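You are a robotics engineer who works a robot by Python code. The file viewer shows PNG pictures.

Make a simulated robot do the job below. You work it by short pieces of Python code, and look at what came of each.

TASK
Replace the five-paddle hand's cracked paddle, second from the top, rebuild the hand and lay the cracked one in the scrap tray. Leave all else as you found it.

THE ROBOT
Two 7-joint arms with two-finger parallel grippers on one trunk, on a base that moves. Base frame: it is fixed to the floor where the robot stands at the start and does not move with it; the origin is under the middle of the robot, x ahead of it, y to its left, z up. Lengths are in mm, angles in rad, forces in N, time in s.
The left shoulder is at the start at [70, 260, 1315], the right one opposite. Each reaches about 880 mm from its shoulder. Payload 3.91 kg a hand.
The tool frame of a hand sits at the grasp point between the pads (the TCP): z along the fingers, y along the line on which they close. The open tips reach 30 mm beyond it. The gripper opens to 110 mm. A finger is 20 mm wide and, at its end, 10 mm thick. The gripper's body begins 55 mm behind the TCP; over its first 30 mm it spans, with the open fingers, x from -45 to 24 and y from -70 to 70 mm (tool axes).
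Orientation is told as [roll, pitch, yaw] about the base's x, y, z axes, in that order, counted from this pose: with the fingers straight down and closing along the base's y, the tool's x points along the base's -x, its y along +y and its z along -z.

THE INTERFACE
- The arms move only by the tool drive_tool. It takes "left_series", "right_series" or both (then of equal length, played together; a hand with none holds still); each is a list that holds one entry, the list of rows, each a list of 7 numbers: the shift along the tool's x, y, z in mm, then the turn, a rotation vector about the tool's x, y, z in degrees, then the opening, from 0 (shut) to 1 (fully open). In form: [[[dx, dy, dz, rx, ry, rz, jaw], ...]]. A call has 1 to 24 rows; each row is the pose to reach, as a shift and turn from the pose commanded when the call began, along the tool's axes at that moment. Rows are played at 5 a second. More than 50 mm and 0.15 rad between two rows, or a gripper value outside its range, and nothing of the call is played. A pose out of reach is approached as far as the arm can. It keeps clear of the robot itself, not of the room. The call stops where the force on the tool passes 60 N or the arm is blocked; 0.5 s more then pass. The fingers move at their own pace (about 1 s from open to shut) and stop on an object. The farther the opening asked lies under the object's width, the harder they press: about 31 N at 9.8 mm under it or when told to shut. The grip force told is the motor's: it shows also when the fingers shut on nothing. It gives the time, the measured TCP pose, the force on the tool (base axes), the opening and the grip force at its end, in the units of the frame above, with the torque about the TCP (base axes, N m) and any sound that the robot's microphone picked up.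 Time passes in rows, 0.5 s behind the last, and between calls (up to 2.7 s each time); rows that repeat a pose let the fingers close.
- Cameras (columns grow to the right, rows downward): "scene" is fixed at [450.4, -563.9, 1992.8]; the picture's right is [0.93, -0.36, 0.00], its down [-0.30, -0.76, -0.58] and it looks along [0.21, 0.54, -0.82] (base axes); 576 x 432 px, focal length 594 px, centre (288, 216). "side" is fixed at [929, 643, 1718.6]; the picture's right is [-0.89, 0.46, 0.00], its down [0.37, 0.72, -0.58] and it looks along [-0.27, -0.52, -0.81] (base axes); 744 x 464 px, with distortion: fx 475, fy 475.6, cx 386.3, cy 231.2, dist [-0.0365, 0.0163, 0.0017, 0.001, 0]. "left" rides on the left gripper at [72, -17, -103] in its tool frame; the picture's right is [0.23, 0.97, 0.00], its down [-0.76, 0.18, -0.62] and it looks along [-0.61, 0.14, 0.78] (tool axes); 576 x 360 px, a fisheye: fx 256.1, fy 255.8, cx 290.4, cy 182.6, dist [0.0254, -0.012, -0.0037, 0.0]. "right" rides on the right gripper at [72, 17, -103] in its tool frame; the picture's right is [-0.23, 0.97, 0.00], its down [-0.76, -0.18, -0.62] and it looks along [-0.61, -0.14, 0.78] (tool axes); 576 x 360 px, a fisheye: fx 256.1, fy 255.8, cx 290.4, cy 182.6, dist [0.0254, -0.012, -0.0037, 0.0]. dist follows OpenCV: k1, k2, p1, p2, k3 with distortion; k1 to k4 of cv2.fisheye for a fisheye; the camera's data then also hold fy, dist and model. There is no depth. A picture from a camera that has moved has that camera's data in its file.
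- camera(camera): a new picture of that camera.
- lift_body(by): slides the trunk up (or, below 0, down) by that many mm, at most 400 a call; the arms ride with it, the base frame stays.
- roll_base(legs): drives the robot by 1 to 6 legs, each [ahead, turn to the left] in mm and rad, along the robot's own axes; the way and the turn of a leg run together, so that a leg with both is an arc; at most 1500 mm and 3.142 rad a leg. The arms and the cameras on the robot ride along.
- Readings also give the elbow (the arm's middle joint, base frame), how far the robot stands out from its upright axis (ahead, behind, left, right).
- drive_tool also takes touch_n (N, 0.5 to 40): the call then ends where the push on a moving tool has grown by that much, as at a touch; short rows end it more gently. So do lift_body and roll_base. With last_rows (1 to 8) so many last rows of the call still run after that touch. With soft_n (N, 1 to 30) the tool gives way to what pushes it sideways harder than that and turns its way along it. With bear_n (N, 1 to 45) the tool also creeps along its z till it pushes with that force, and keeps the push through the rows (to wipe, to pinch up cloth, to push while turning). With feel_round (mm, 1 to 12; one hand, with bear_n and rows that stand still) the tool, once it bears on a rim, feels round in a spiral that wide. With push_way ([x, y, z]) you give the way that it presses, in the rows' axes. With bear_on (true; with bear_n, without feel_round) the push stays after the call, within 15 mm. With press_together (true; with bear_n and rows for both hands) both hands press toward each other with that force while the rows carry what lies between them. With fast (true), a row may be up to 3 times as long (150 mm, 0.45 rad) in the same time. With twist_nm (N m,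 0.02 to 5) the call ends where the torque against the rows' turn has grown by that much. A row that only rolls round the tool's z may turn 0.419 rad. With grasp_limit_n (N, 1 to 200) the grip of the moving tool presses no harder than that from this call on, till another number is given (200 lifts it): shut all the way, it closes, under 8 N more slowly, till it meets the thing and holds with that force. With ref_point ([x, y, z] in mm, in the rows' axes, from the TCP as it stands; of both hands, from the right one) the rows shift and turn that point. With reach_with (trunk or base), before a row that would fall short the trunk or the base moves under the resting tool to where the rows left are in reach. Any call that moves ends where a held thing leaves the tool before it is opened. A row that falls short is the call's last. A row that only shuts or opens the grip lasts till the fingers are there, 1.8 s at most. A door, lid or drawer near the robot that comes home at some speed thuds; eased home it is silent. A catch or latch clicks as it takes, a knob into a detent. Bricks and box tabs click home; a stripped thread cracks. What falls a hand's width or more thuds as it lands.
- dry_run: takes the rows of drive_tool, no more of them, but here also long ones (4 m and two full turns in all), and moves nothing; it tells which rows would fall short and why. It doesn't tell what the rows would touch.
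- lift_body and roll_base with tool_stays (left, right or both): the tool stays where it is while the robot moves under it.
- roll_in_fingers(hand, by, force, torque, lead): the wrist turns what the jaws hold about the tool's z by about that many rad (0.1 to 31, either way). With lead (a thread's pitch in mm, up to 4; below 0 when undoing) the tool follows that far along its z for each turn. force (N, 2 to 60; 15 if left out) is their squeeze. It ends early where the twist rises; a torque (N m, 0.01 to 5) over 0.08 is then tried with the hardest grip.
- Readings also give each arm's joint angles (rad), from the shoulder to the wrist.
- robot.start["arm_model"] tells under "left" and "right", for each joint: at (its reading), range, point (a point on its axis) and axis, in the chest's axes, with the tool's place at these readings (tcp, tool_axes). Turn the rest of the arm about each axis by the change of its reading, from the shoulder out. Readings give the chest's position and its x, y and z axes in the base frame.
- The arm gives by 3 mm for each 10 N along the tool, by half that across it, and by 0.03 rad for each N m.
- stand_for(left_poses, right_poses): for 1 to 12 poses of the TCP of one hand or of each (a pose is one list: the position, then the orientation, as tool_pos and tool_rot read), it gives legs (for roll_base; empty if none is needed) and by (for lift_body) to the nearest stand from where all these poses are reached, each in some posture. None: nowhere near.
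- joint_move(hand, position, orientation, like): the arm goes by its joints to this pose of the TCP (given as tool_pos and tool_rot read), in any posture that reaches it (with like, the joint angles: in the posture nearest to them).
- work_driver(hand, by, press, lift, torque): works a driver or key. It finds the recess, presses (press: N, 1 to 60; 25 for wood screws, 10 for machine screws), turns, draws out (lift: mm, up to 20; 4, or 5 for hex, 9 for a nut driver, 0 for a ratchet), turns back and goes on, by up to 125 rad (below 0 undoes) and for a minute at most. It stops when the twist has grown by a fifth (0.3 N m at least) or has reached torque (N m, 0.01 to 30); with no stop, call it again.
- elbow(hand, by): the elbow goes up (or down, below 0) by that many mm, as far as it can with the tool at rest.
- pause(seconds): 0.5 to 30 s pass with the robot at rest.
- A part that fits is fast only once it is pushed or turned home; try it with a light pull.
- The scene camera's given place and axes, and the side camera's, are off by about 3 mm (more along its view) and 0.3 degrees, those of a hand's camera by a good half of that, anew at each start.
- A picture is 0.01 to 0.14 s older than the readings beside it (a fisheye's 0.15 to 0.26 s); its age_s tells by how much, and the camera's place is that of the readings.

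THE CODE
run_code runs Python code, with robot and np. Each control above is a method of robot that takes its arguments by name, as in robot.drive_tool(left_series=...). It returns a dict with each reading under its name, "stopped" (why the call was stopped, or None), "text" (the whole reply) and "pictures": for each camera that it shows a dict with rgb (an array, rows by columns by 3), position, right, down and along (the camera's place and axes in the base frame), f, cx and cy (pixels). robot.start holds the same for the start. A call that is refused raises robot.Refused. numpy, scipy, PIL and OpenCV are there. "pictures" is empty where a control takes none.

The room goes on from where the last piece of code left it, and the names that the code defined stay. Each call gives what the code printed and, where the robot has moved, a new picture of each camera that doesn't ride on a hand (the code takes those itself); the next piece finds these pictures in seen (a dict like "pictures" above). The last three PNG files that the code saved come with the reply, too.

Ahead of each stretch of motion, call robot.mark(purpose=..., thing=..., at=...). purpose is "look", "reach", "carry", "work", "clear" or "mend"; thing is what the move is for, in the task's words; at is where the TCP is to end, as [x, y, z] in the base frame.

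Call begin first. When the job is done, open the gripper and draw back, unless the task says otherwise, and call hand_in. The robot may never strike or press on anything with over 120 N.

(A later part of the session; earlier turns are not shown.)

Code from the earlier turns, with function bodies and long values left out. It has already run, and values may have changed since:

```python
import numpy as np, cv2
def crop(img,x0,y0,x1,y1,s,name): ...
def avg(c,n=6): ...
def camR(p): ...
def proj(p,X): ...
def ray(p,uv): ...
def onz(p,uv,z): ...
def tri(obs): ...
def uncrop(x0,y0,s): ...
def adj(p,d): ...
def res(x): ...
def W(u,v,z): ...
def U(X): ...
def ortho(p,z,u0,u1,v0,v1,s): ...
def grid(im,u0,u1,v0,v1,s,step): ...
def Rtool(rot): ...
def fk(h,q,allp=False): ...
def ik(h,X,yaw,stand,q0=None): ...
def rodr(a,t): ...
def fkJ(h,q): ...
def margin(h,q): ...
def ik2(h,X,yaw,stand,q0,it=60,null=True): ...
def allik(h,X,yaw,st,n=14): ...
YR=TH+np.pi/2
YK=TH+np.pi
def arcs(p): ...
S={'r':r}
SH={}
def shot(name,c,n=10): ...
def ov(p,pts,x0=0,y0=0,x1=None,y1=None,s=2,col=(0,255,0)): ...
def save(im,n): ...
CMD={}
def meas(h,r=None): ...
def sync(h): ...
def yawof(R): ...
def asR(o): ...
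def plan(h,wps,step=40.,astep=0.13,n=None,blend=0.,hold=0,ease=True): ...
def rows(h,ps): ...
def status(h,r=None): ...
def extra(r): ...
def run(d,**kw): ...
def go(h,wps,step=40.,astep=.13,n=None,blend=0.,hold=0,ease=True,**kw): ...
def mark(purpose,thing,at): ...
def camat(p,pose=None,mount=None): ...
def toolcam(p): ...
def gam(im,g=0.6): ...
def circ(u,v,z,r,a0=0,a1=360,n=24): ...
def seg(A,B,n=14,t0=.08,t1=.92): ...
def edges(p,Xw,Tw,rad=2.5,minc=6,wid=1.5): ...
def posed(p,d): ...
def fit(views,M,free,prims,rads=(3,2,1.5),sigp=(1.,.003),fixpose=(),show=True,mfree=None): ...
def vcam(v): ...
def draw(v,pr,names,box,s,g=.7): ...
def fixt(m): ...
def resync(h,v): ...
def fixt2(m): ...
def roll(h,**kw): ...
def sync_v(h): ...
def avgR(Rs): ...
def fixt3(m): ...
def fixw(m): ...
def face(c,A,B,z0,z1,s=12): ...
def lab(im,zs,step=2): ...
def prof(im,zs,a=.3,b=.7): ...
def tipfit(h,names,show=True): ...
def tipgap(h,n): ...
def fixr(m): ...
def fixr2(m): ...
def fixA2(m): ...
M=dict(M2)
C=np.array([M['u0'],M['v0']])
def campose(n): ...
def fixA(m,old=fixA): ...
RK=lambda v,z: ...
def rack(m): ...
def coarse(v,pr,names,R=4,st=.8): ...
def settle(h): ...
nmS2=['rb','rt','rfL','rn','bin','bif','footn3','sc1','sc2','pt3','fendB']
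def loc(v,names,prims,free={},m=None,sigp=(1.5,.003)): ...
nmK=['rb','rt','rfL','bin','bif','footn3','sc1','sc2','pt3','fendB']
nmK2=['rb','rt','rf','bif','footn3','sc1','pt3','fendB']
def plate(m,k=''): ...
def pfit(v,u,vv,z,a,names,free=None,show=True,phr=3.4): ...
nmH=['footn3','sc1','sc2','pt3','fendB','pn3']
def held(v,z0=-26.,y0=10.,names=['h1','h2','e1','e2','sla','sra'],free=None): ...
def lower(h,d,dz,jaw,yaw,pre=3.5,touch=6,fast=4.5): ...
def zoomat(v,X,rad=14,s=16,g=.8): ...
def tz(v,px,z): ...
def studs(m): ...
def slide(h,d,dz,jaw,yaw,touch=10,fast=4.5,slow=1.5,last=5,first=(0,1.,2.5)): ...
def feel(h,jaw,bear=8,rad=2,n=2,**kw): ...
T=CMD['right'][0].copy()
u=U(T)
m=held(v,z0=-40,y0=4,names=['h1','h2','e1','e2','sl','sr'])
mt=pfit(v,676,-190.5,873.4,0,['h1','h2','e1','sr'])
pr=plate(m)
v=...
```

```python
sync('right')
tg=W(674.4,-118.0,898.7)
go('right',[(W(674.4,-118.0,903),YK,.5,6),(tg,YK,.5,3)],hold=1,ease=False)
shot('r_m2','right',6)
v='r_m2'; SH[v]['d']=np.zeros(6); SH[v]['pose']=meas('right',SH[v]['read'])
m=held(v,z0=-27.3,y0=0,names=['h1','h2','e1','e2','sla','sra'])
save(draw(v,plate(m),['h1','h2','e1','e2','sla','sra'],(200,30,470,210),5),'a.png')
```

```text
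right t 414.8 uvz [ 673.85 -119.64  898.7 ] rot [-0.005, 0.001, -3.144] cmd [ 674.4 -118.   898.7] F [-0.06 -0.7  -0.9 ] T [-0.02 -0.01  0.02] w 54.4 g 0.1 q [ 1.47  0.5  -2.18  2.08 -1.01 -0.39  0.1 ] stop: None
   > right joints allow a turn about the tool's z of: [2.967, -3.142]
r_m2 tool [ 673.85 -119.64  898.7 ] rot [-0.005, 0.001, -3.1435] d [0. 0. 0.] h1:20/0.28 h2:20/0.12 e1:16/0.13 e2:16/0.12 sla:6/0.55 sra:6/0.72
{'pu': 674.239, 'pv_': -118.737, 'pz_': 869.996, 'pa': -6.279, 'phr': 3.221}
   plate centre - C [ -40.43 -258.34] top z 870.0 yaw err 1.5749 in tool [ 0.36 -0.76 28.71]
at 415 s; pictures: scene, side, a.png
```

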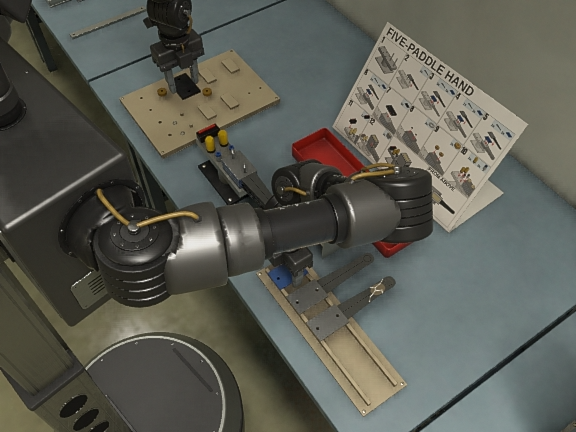

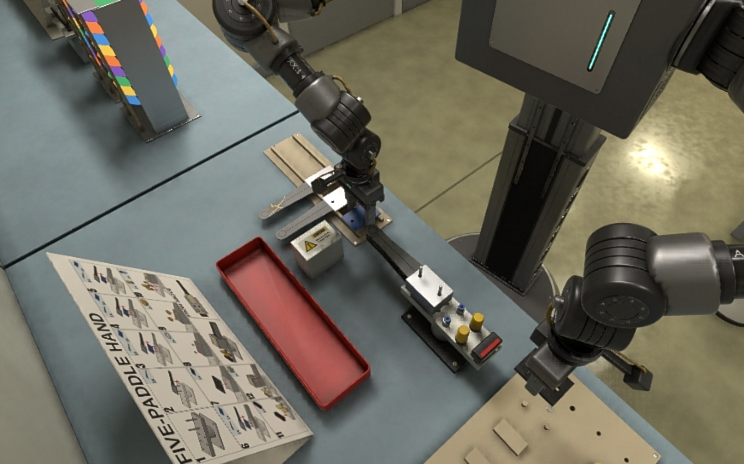

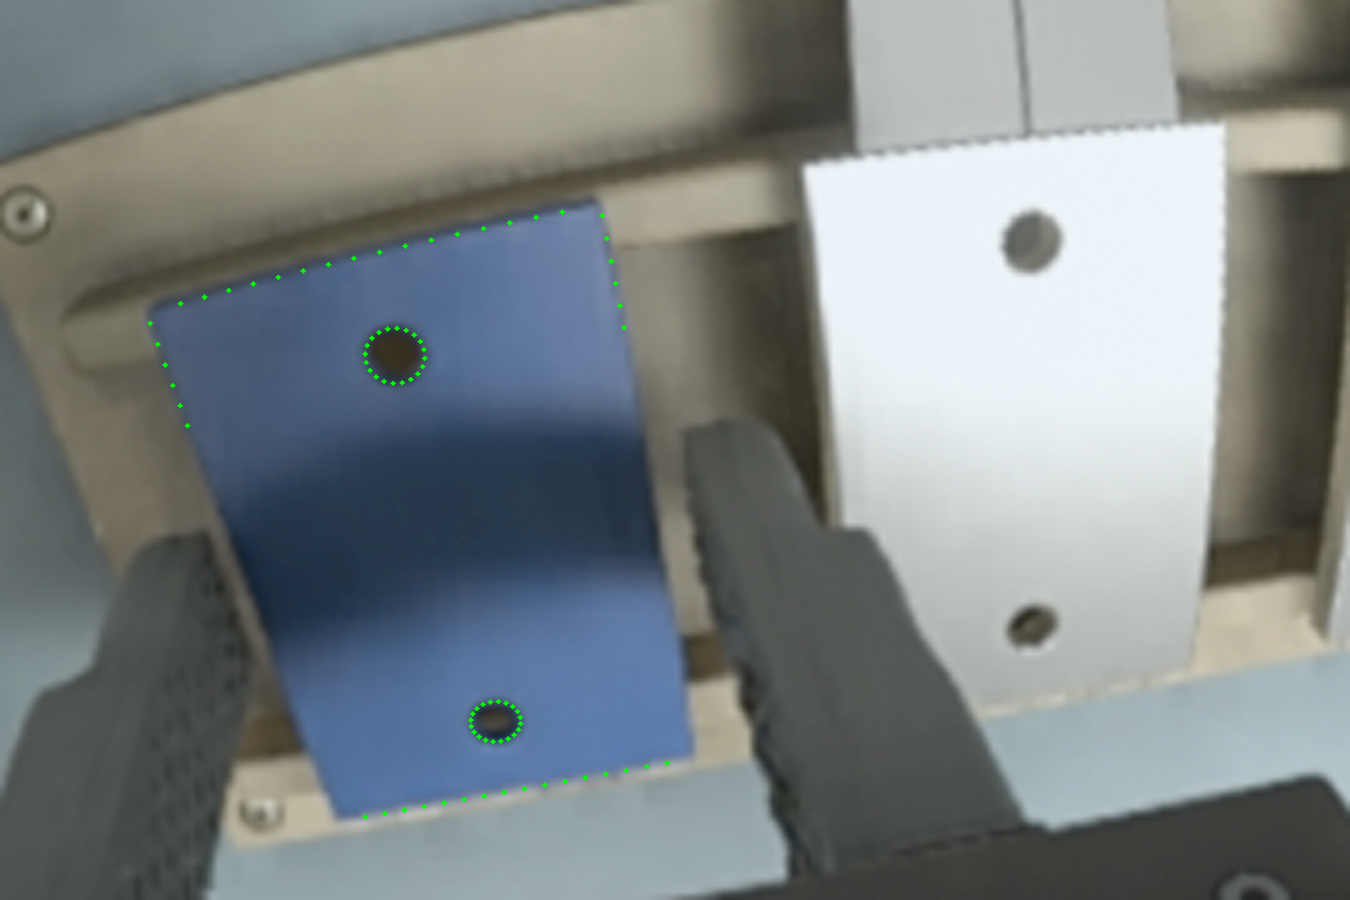

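```python
tg=W(674.4,-117.6,897.4)
go('right',[(tg,YK,.5),(tg,YK,.39)],n=2,hold=1,ease=False) if False else None
run({'right':[(tg,asR(YK),.5),(tg,asR(YK),.39),(tg,asR(YK),.39)]})
shot('r_m3','right',6)
v='r_m3'; SH[v]['d']=np.zeros(6); SH[v]['pose']=meas('right',SH[v]['read'])
m=held(v,z0=-27.3,y0=0,names=['h1','h2','e1','e2','sla','sra'])
save(draw(v,plate(m),['h1','h2','e1','e2','sla','sra'],(200,30,470,210),5),'a.png')
```

```text
right t 416.1 uvz [ 674.   -118.13  898.3 ] rot [-0.005, 0.0, -3.144] cmd [ 674.4 -117.6  897.4] F [ 0.05 -0.22  0.2 ] T [ 0.01 -0.04 -0.02] w 49.1 g 19.8 q [ 1.46  0.49 -2.18  2.08 -1.01 -0.39  0.1 ] stop: None
   > left_mean force: [0.1, 0.01, -0.82]
   > right_mean force: [-0.33, -0.09, -0.18]
   > right joints allow a turn about the tool's z of: [2.967, -3.142]
r_m3 tool [ 674.   -118.13  898.3 ] rot [-0.005, 0.0, -3.1435] d [0. 0. 0.] h1:20/0.28 h2:20/0.24 e1:16/0.12 e2:16/0.10 sla:6/0.35 sra:6/0.60
{'pu': 674.87, 'pv_': -118.168, 'pz_': 872.054, 'pa': -6.28, 'phr': 3.306}
   plate centre - C [ -39.8  -257.77] top z 872.1 yaw err 1.5743 in tool [ 0.87  0.16 26.25]
at 416 s; pictures: scene, side, a.png
```

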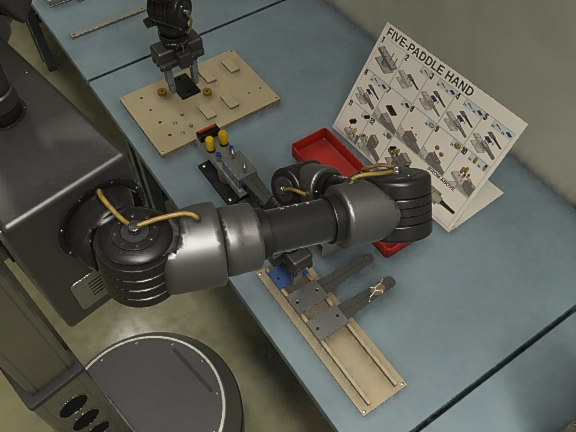

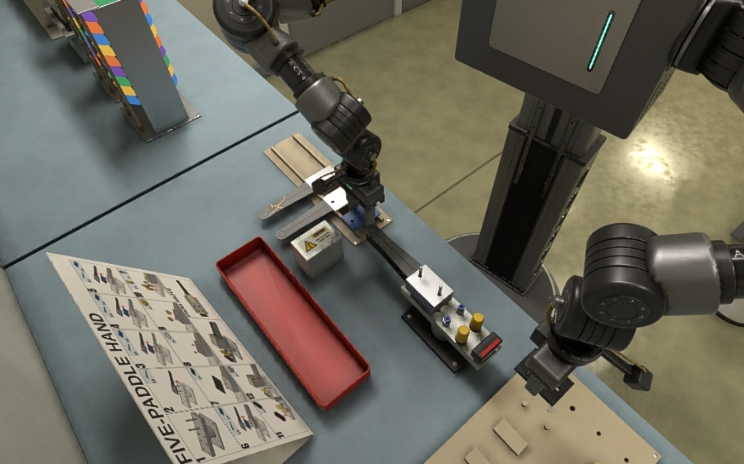

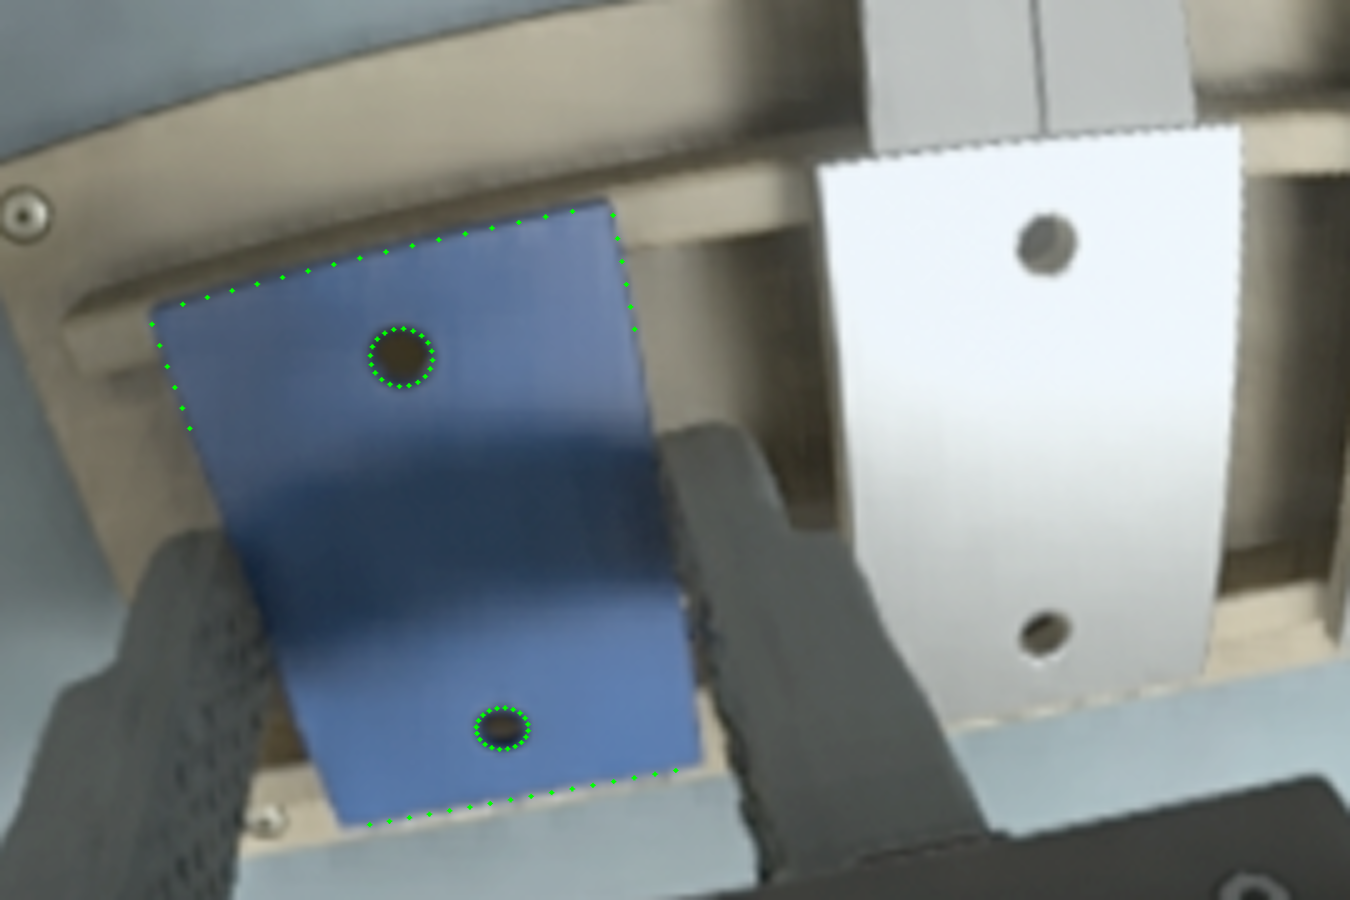

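```python
u=U(CMD['right'][0])
mark('carry','top spacer',W(714.7,140.1,984.1))
go('right',[(W(u[0],u[1],912),YK,.39,8),(W(u[0]+2,u[1]+4,985),YK,.39,30),(W(697,-20,1030),YR+.9,.39,40),(W(714,126,1034),YR,.39,36),(W(714.7,140.1,1025),YR,.39,10),(W(714.7,140.1,1019),YR,.39,4)],blend=.8,hold=2)
shot('r_m4','right',6); shot('sd_m4','side',4)
v='r_m4'; loc(v,nmH,fixA); m=held(v,z0=-26.3,y0=-.9)
pr=fixA(M); pr.update(plate(m))
save(draw(v,pr,nmH+['h1','h2','e1','e2','sla','sra'],(200,20,380,220),5),'a.png')
```

```text
right t 420.8 uvz [ 713.01  138.52 1019.1 ] rot [-0.002, -0.004, 1.574] cmd [ 714.7  140.1 1019. ] F [-0.58 -0.28 -0.2 ] T [ 0.01 -0.01 -0.05] w 49.1 g 20.3 q [ 1.68 -0.11 -1.94  1.6  -1.18  0.1   1.87] stop: None
   > left_mean force: [0.03, -0.07, -0.84]
   > right_mean force: [0.1, 0.04, -0.17]
   > right joints allow a turn about the tool's z of: [1.222, -4.014]
r_m4 tool [ 714.09  139.14 1019.58] rot [0.0045, -0.0021, 1.574] d [1.08 0.62 0.48] footn3:14/0.21 sc1:14/0.41 sc2:12/0.61 pt3:6/0.13 fendB:6/0.03 pn3:14/0.66
r_m4 tool [ 714.09  139.14 1019.58] rot [0.0045, -0.0021, 1.574] d [1.08 0.62 0.48] h1:18/0.76 h2:20/0.19 e1:16/0.17 e2:16/0.35 sla:6/0.68 sra:6/0.69
{'pu': 713.524, 'pv_': 136.762, 'pz_': 995.514, 'pa': -1.564, 'phr': 3.289}
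   plate centre - C [-1.15 -2.85] top z 995.5 yaw err 0.007 in tool [ 2.42  0.47 24.07]
at 421 s; pictures: scene, side, a.png
```

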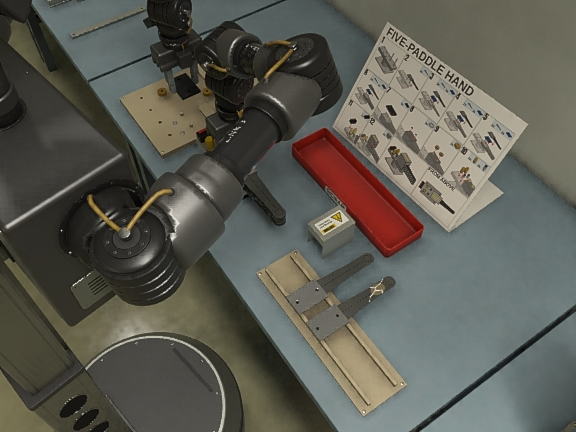

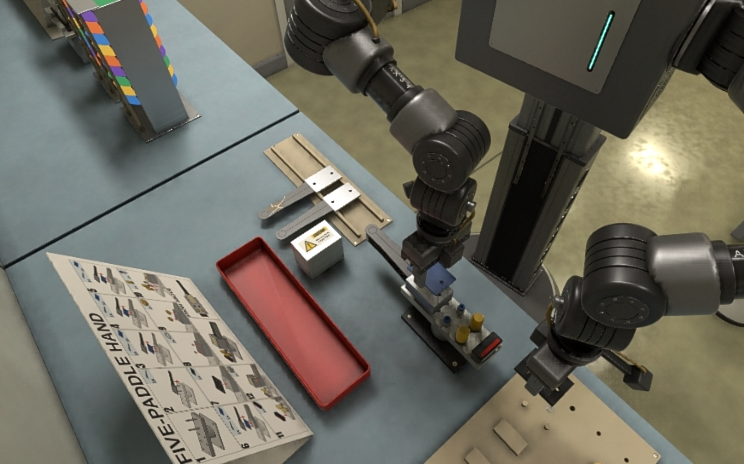

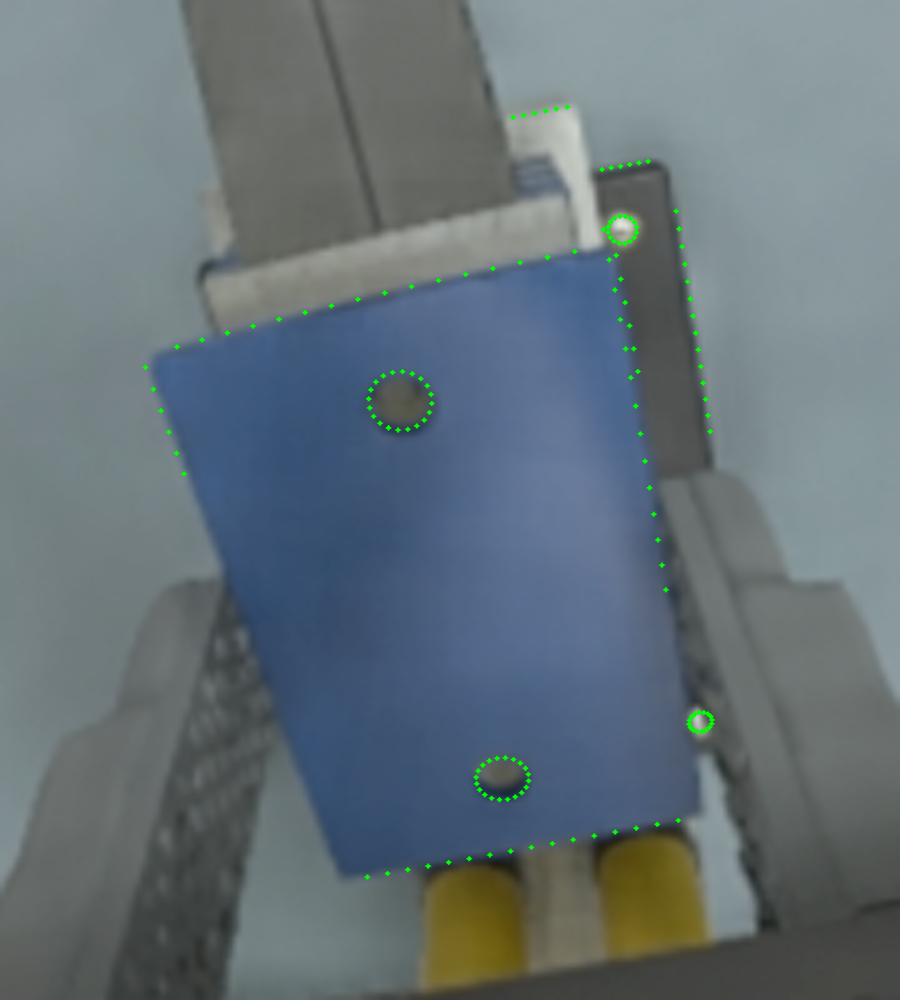

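```python
pr=fixA(M)
print({k:(np.round(x[0][0]-[C[0],C[1],0],1).tolist(),np.round(x[0][-1]-[C[0],C[1],0],1).tolist()) for k,x in pr.items()})
print(nmK,nmK2,nmS2)
def fixB(m):
    o=fixA(m); u,v=m['u0']+m['ru'],m['v0']+m['rv']; z=m['pz5']
    o['rfr']=seg((u-24.75,v-37.2,z),(u+24.75,v-37.2,z),16)
    o['rnS']=seg((u-24.75,v-37.2,z),(u-24.75,v-24,z),5); o['rfS']=seg((u+24.75,v-37.2,z),(u+24.75,v-24,z),5)
    o['bl']=seg((u,v-95,z-1.5),(u,v-45,z-1.5),8)
    return o
nm_=['footn3','sc1','sc2','pt3','fendB','rfr','rnS','rfS']
loc('r_m4',nm_,fixB)
save(draw('r_m4',fixB(M),nm_,(220,20,360,180),7),'a.png')
```

```text
{'cn': ([-24.7, -31.4, 971.0], [-24.7, 31.1, 971.0]), 'cf': ([24.8, -31.4, 971.0], [24.8, 31.1, 971.0]), 'cb': ([-20.8, 37.0, 971.0], [20.8, 37.1, 971.0]), 'ct': ([-20.7, -37.4, 971.0], [20.8, -37.3, 971.0]), 'ct1': ([-23.2, -37.4, 971.0], [-19.7, -37.4, 971.0]), 'ct2': ([18.9, -37.3, 971.0], [23.3, -37.3, 971.0]), 'cln': ([-24.7, -31.4, 963.5], [-24.7, 31.1, 963.5]), 'clf': ([24.8, -31.4, 963.5], [24.8, 31.1, 963.5]), 'clb': ([-20.8, 37.0, 963.5], [20.8, 37.1, 963.5]), 'clt': ([-20.7, -37.4, 963.5], [20.8, -37.3, 963.5]), 'clt1': ([-23.2, -37.4, 963.5], [-19.7, -37.4, 963.5]), 'clt2': ([18.9, -37.3, 963.5], [23.3, -37.3, 963.5]), 'nutB': ([12.8, 25.4, 984.9], [12.6, 23.2, 984.9]), 'holeB': ([2.9, 25.4, 984.9], [2.7, 24.3, 984.9]), 'nutF': ([12.8, -25.4, 984.9], [12.6, -27.6, 984.9]), 'holeF': ([2.9, -25.4, 984.9], [2.7, -26.5, 984.9]), 'bin': ([-15.2, 65.8, 943.1], [-15.3, 65.0, 943.1]), 'bon': ([-23.7, 64.8, 943.1], [-12.1, 64.8, 943.1]), 'yn': ([-27.8, 100.0, 953.8], [-8.1, 100.0, 953.8]), 'pn': ([-30.0, 49.0, 919.8], [-30.0, 91.0, 919.8]), 'footn': ([-49.5, 9.2, 859.9], [-49.5, 105.8, 859.9]), 'bif': ([20.7, 65.8, 943.1], [20.5, 65.0, 943.1]), 'bof': ([12.2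, 64.8, 943.1], [23.7, 64.8, 943.1]), 'yf': ([8.1, 100.0, 953.8], [27.8, 100.0, 953.8]), 'pf': ([30.0, 49.0, 919.8], [30.0, 91.0, 919.8]), 'footf': ([49.5, 9.2, 859.9], [49.5, 105.8, 859.9]), 'wB': ([4.2, 21.8, 972.6], [-4.7, 21.8, 972.6]), 'sB': ([1.9, 25.4, 984.1], [1.6, 24.5, 984.1]), 'wF': ([4.0, -29.4, 972.6], [-4.9, -29.4, 972.6]), 'sF': ([1.9, -25.4, 984.1], [1.6, -26.3, 984.1]), 'cn2': ([-24.7, 7.4, 971.0], [-24.7, 34.3, 971.0]), 'cf2': ([24.8, 7.4, 971.0], [24.8, 34.3, 971.0]), 'footn2': ([-49.5, -6.2, 859.9], [-49.5, 54.2, 859.9]), 'footf2': ([49.5, 28.6, 859.9], [49.5, 66.4, 859.9]), 'pf2': ([30.0, 41.8, 919.8], [30.0, 60.2, 919.8]), 'rn': ([-24.5, -35.8, 954.3], [-24.5, -21.4, 954.3]), 'rf': ([24.5, -35.2, 954.3], [24.5, -14.0, 954.3]), 'rb': ([-20.6, 37.2, 954.3], [20.6, 37.2, 954.3]), 'rt': ([-20.6, -37.2, 954.3], [20.6, -37.2, 954.3]), 'rnL': ([-24.5, -31.2, 954.3], [-24.5, 31.2, 954.3]), 'rfL': ([24.5, -31.2, 954.3], [24.5, 31.2, 954.3]), 'pn3': ([-30.0, -23.6, 919.8], [-30.0, 43.6, 919.8]), 'pt3': ([-28.2, -44.1, 919.8], [-19.8, -44.1, 919.8]), 'footn3': ([-49.5, -10.2, 859.9], [-49.5, 40.2, 859.9]), 'sc1': ([-34.9, -8.4, 860.4], [-35.1, -9.5, 860.4]), 'sc2': ([-34.9, 117.1, 860.4], [-35.1, 116.0, 860.4]), 'fend': ([-46.7, -19.7, 859.9], [-36.9, -19.7, 859.9]), 'fend2': ([-47.1, 128.0, 859.9], [-38.7, 128.0, 859.9]), 'pf4': ([30.0, 46.2, 919.8], [30.0, 58.8, 919.8]), 'pnS': ([-30.0, -29.2, 919.8], [-30.0, 84.2, 919.8]), 'pfS': ([30.0, 50.8, 919.8], [30.0, 59.2, 919.8]), 'footnB': ([-49.5, 0.0, 850.0], [-49.5, 105.0, 850.0]), 'fendB': ([-46.7, -19.7, 850.0], [-36.9, -19.7, 850.0]), 'rf2': ([24.5, 12.2, 954.3], [24.5, 35.0, 954.3])}
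['rb', 'rt', 'rfL', 'bin', 'bif', 'footn3', 'sc1', 'sc2', 'pt3', 'fendB'] ['rb', 'rt', 'rf', 'bif', 'footn3', 'sc1', 'pt3', 'fendB'] ['rb', 'rt', 'rfL', 'rn', 'bin', 'bif', 'footn3', 'sc1', 'sc2', 'pt3', 'fendB']
r_m4 tool [ 713.6   139.23 1019.86] rot [0.0021, -0.0013, 1.574] d [0.59 0.71 0.76] footn3:14/0.15 sc1:14/0.44 sc2:12/0.61 pt3:6/0.10 fendB:6/0.03 rfr:16/0.24 rnS:3/0.23 rfS:3/0.02
at 421 s; pictures: a.png
```

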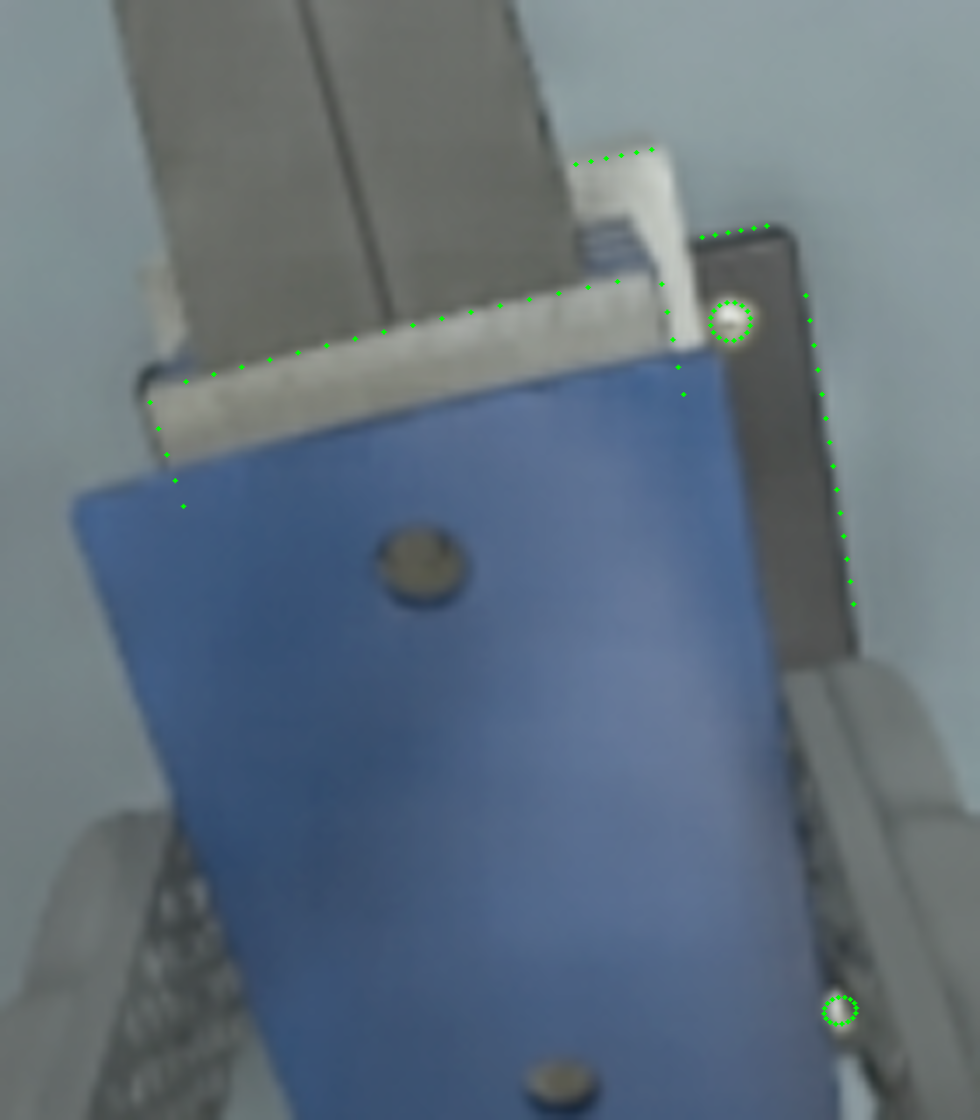

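```python
r=lower('right',(.9,.9),35,.39,YR,touch=4)
z=U(meas('right')[0])[2]
if 987<z<1005:
    r=feel('right',.39,bear=6)
shot('r_m5','right',6); shot('sd_m5','side',4)
crop(gam(SH['r_m5']['rgb'],.7),120,0,470,230,4,'a.png')
```

```text
right t 422.7 uvz [ 715.59  141.21 1014.  ] rot [-0.002, -0.004, 1.574] cmd [715.6  141.   981.99] F [ 0.06 -0.63 -0.5 ] T [0.01 0.01 0.01] w 49.1 g 19.8 q [ 1.67 -0.12 -1.95  1.58 -1.18  0.09  1.86] stop: stopped in row 7 (right hand): the force on the tool changed by as much as was asked; the commanded pose now lies on the row's line, as far along as the tool got
   > right joints allow a turn about the tool's z of: [1.222, -4.014]
   > stopped in row 7 (right hand): the force on the tool changed by as much as was asked; the commanded pose now lies on the row's line, as far along as the tool got
at 423 s; pictures: scene, side, a.png
```

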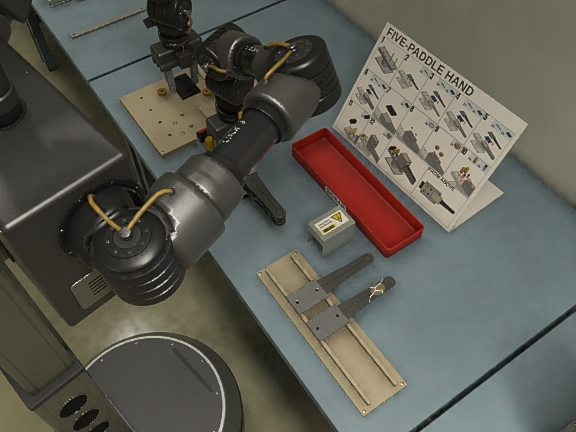

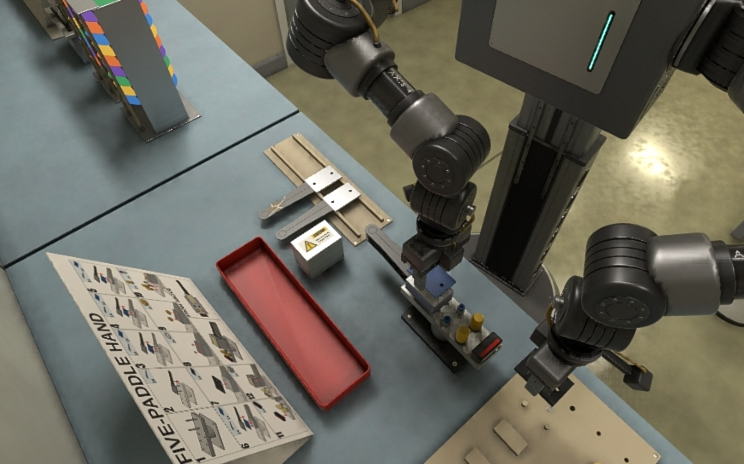

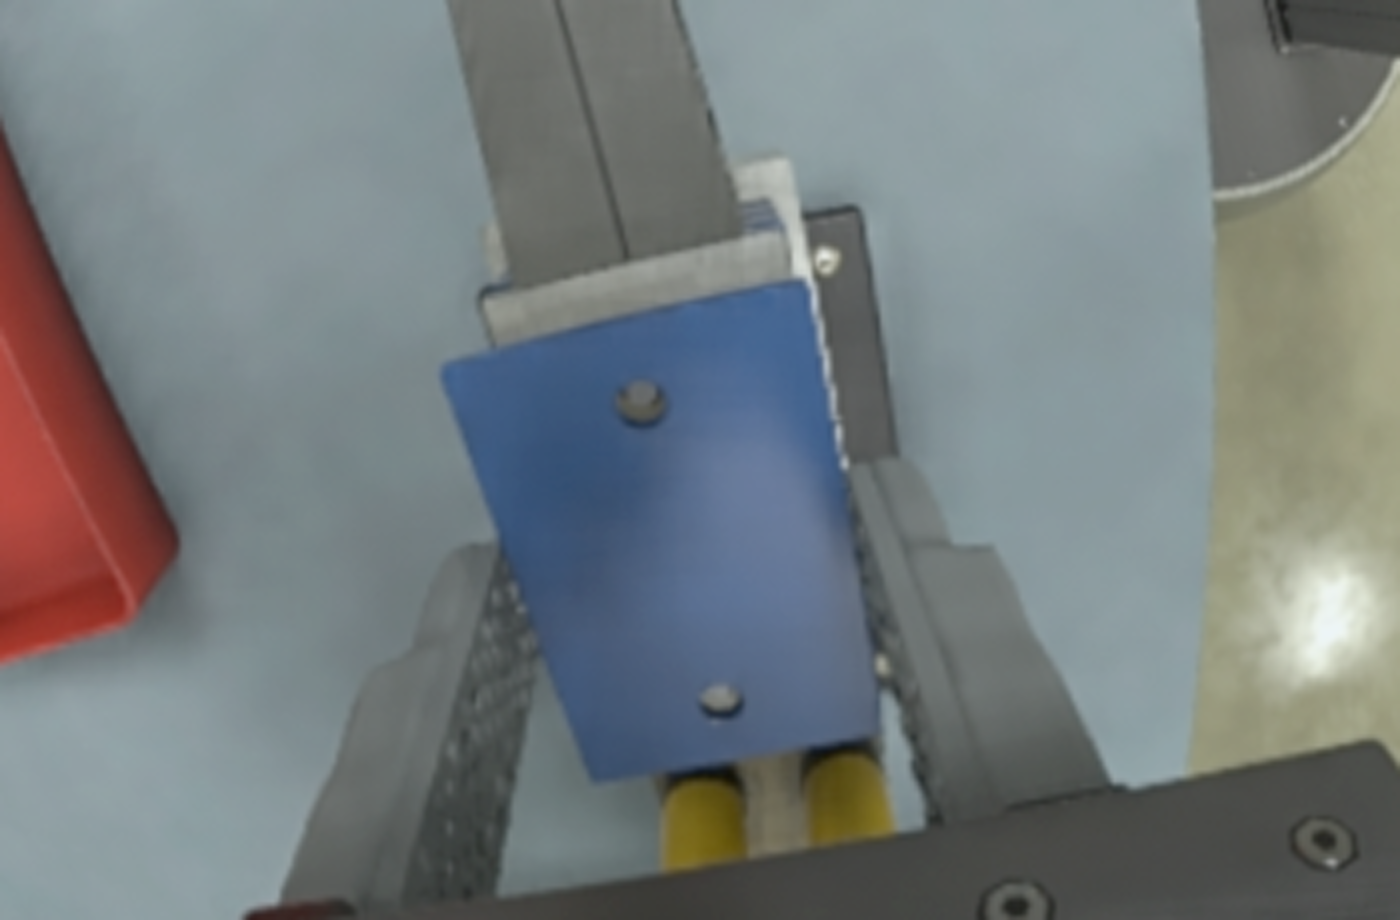

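```python
r=feel('right',.39,bear=6)
shot('r_m6','right',6); shot('sd_m6','side',4)
crop(gam(SH['r_m6']['rgb'],.7),120,0,470,230,4,'a.png')
```

```text
right t 430.3 uvz [715.56 140.19 983.7 ] rot [0.004, 0.01, 1.561] cmd [715.56 140.19 983.7 ] F [-0.88 -1.13  1.8 ] T [-0.07 -0.03  0.02] w 49.1 g 20.4 q [ 1.61 -0.14 -1.98  1.51 -1.17  0.07  1.84] stop: stopped in row 2 (right hand): it sank and bears again, or is held from two sides; the commanded pose is now the measured one
   > left_mean force: [0.02, -0.08, -0.72]
   > right_mean force: [0.22, -1.43, 2.87]
   > right joints allow a turn about the tool's z of: [1.222, -5.061]
   > the right tool went since the first touch: [0.3, 0.3, -18.2]
   > stopped in row 2 (right hand): it sank and bears again, or is held from two sides; the commanded pose is now the measured one
at 430 s; pictures: scene, side, a.png
```

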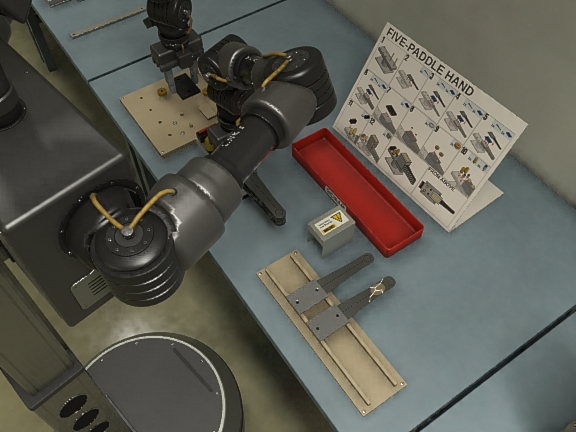

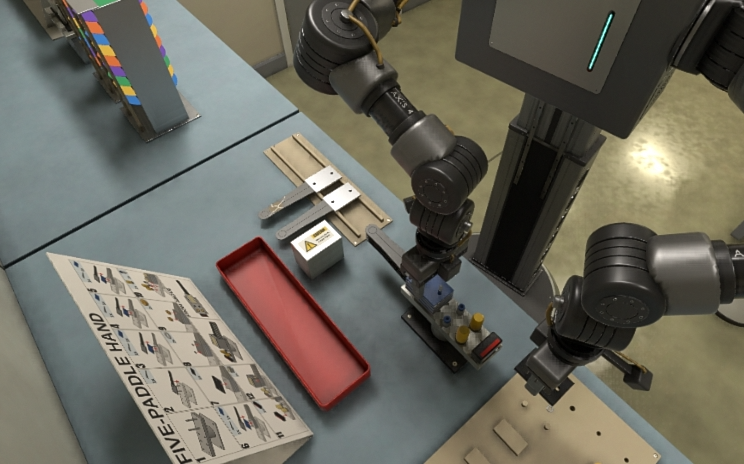

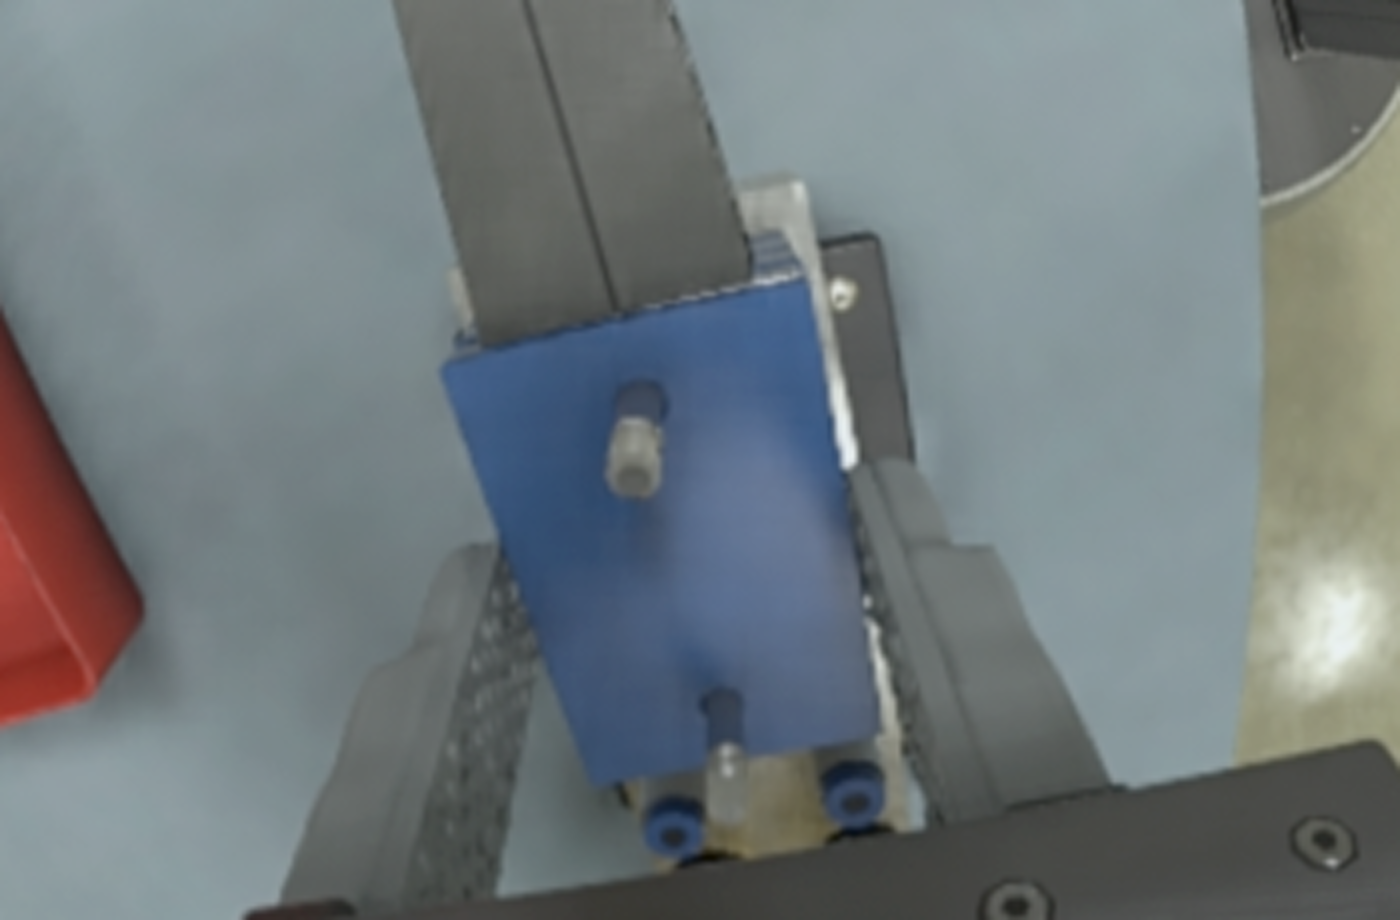

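```python
mt=pfit('r_m3',676,-190.,873.9,0,['h1','h2','e1','sr'],free=dict(pu=3,pv_=3,pa=.05,phr=.4))
sync('right'); T,R=CMD['right']; u=U(T)
mark('clear','top spacer',W(u[0],u[1],1012))
run({'right':[(T,R,.51)]*2})
tu,tv=mt['pu']+9.5,mt['pv_']
mark('reach','top paddle',W(tu,tv,899.3))
go('right',[(W(u[0],u[1],1003),YR,.51,12),(W(713,120,1030),YR,.51,25),(W(700,-50,1025),YR+.9,.52,40),(W(tu,tv,955),YK,.53,32),(W(tu,tv,918),YK,.53,18),(W(tu,tv,904),YK,.53,8),(W(tu,tv,899.3),YK,.53,3.5)],blend=.8,hold=2)
shot('r_t1','right',6)
v='r_t1'; SH[v]['d']=np.zeros(6); SH[v]['pose']=meas('right',SH[v]['read'])
m=held(v,z0=-26,y0=9.5)
save(draw(v,plate(m),['h1','h2','e1','e2','sla','sra'],(200,30,470,220),5),'a.png')
```

```text
r_m3 tool [ 674.   -118.13  898.3 ] rot [-0.005, 0.0, -3.1435] d [0. 0. 0.] h1:20/0.25 h2:20/0.32 e1:16/0.25 sr:20/0.34
{'pu': 675.716, 'pv_': -188.447, 'pa': 0.003, 'phr': 3.38}
right t 431.2 uvz [715.56 140.19 983.2 ] rot [0.004, 0.012, 1.561] cmd [715.56 140.19 983.7 ] F [-0.47  0.62 -0.1 ] T [-0.04 -0.01 -0.01] w 56.0 g 0.1 q [ 1.61 -0.14 -1.98  1.52 -1.17  0.07  1.84] stop: None
   > left_mean force: [-0.03, 0.12, -0.69]
   > right_mean force: [-0.16, -0.71, 0.42]
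   > right joints allow a turn about the tool's z of: [1.222, -5.061]
right t 436.1 uvz [ 684.87 -187.63  898.2 ] rot [0.003, 0.002, -3.142] cmd [ 685.22 -188.45  899.3 ] F [-0.28 -0.76 -0.1 ] T [-0.01  0.02  0.04] w 57.0 g 0.0 q [ 1.5   0.7  -2.21  2.11 -0.98 -0.38 -0.09] stop: None
   > left_mean force: [-0.05, 0.13, -0.86]
   > right_mean force: [0.16, 0.23, -0.08]
   > right joints allow a turn about the tool's z of: [3.142, -2.967]
r_t1 tool [ 684.87 -187.63  898.2 ] rot [0.003, 0.002, -3.1415] d [0. 0. 0.] h1:16/0.46 h2:20/0.18 e1:16/0.12 e2:7/0.66 sla:6/0.53 sra:6/0.32
{'pu': 674.807, 'pv_': -188.38, 'pz_': 872.576, 'pa': -6.278, 'phr': 3.284}
   plate centre - C [ -39.87 -327.99] top z 872.6 yaw err 1.5764 in tool [-10.12   0.67  25.61]
at 436 s; pictures: scene, side, a.png
```

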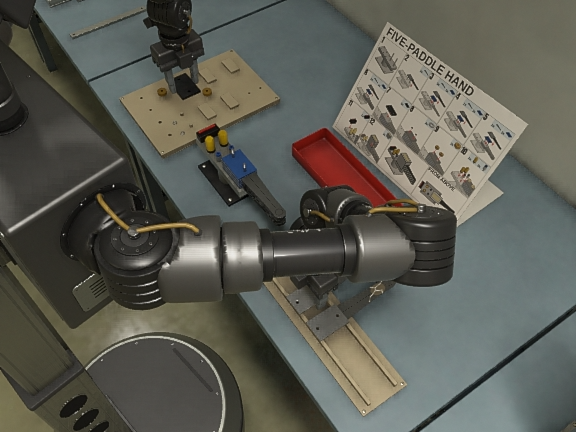

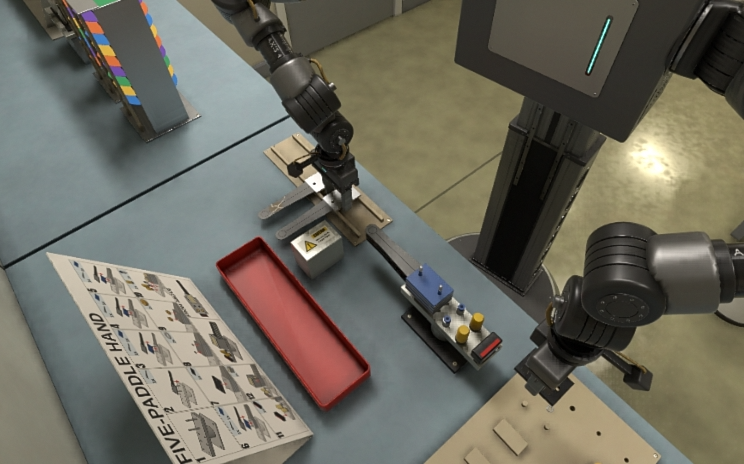

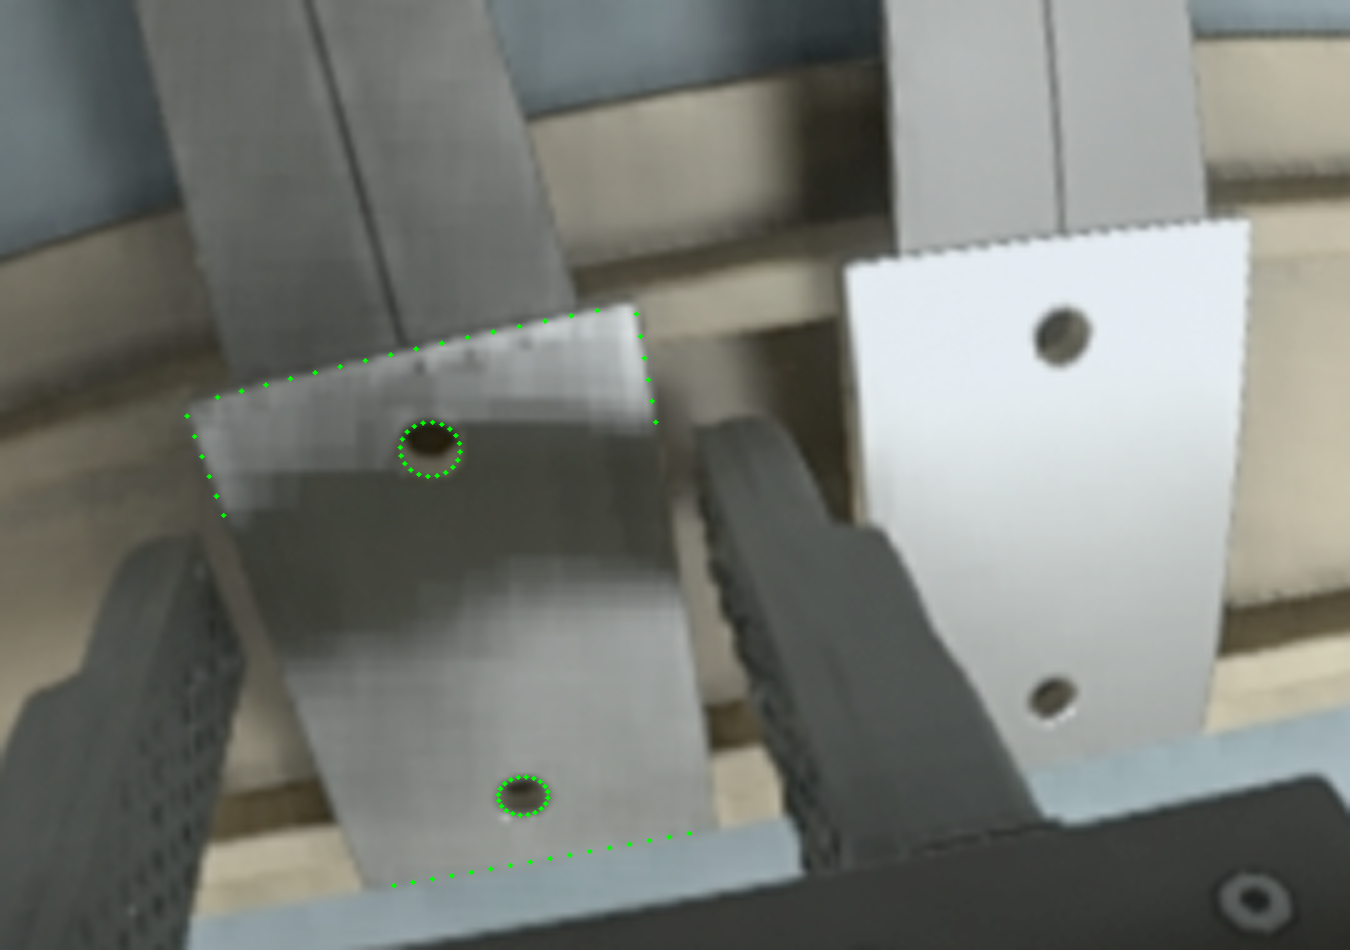

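```python
T=CMD['right'][0].copy()
go('right',[(T,YK,.37)],n=1,hold=1)
shot('r_t2','right',4)
u=U(T)
tu,tv=714.7,139.25-10.1
mark('carry','top paddle',W(tu,tv,989.4))
go('right',[(W(u[0],u[1],914),YK,.37,8),(W(u[0],u[1]+3,988),YK,.37,30),(W(700,-40,1035),YR+.9,.37,40),(W(714,116,1036),YR,.37,36),(W(tu,tv,1026),YR,.37,10),(W(tu,tv,1020),YR,.37,4)],blend=.8,hold=2)
shot('r_t3','right',6)
v='r_t3'; loc(v,nmH[:-1],fixA); m=held(v,z0=-25.6,y0=10.1)
pr=fixA(M); pr.update(plate(m))
save(draw(v,pr,nmH+['h1','h2','e1','e2','sla','sra'],(200,20,380,220),5),'a.png')
```

```text
right t 437.1 uvz [ 685.33 -187.43  898.4 ] rot [0.003, 0.002, -3.142] cmd [ 685.22 -188.45  899.3 ] F [ 0.86 -0.71  0.8 ] T [-0.01 -0.04 -0.01] w 49.5 g 26.5 q [ 1.5   0.7  -2.21  2.11 -0.98 -0.38 -0.09] stop: None
   > left_mean force: [0.0, 0.16, -0.85]
   > right_mean force: [-0.07, 0.02, -0.29]
   > right joints allow a turn about the tool's z of: [3.142, -2.967]
right t 441.8 uvz [ 715.19  129.39 1020.6 ] rot [-0.002, -0.003, 1.567] cmd [ 714.7   129.15 1020.  ] F [ 0.44 -0.31 -0.9 ] T [ 0.09 -0.02  0.01] w 49.5 g 26.5 q [ 1.67 -0.08 -1.9   1.62 -1.23  0.08  1.87] stop: None
   > left_mean force: [0.05, -0.25, -0.8]
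   > right_mean force: [0.22, 0.24, -1.61]
   > right joints allow a turn about the tool's z of: [1.222, -5.236]
r_t3 tool [ 714.55  130.06 1020.45] rot [-0.0017, -0.0005, 1.5688] d [-0.64  0.67 -0.15] footn3:14/0.10 sc1:13/0.44 sc2:8/0.63 pt3:6/0.19 fendB:6/0.10
r_t3 tool [ 714.55  130.06 1020.45] rot [-0.0017, -0.0005, 1.5688] d [-0.64  0.67 -0.15] h1:20/0.17 h2:20/0.31 e1:15/0.32 e2:14/0.14 sla:6/0.45 sra:6/0.47
{'pu': 714.231, 'pv_': 139.912, 'pz_': 996.191, 'pa': -1.571, 'phr': 3.38}
   plate centre - C [-0.44  0.31] top z 996.2 yaw err -0.0002 in tool [-9.84  0.38 24.26]
at 442 s; pictures: scene, side, a.png
```

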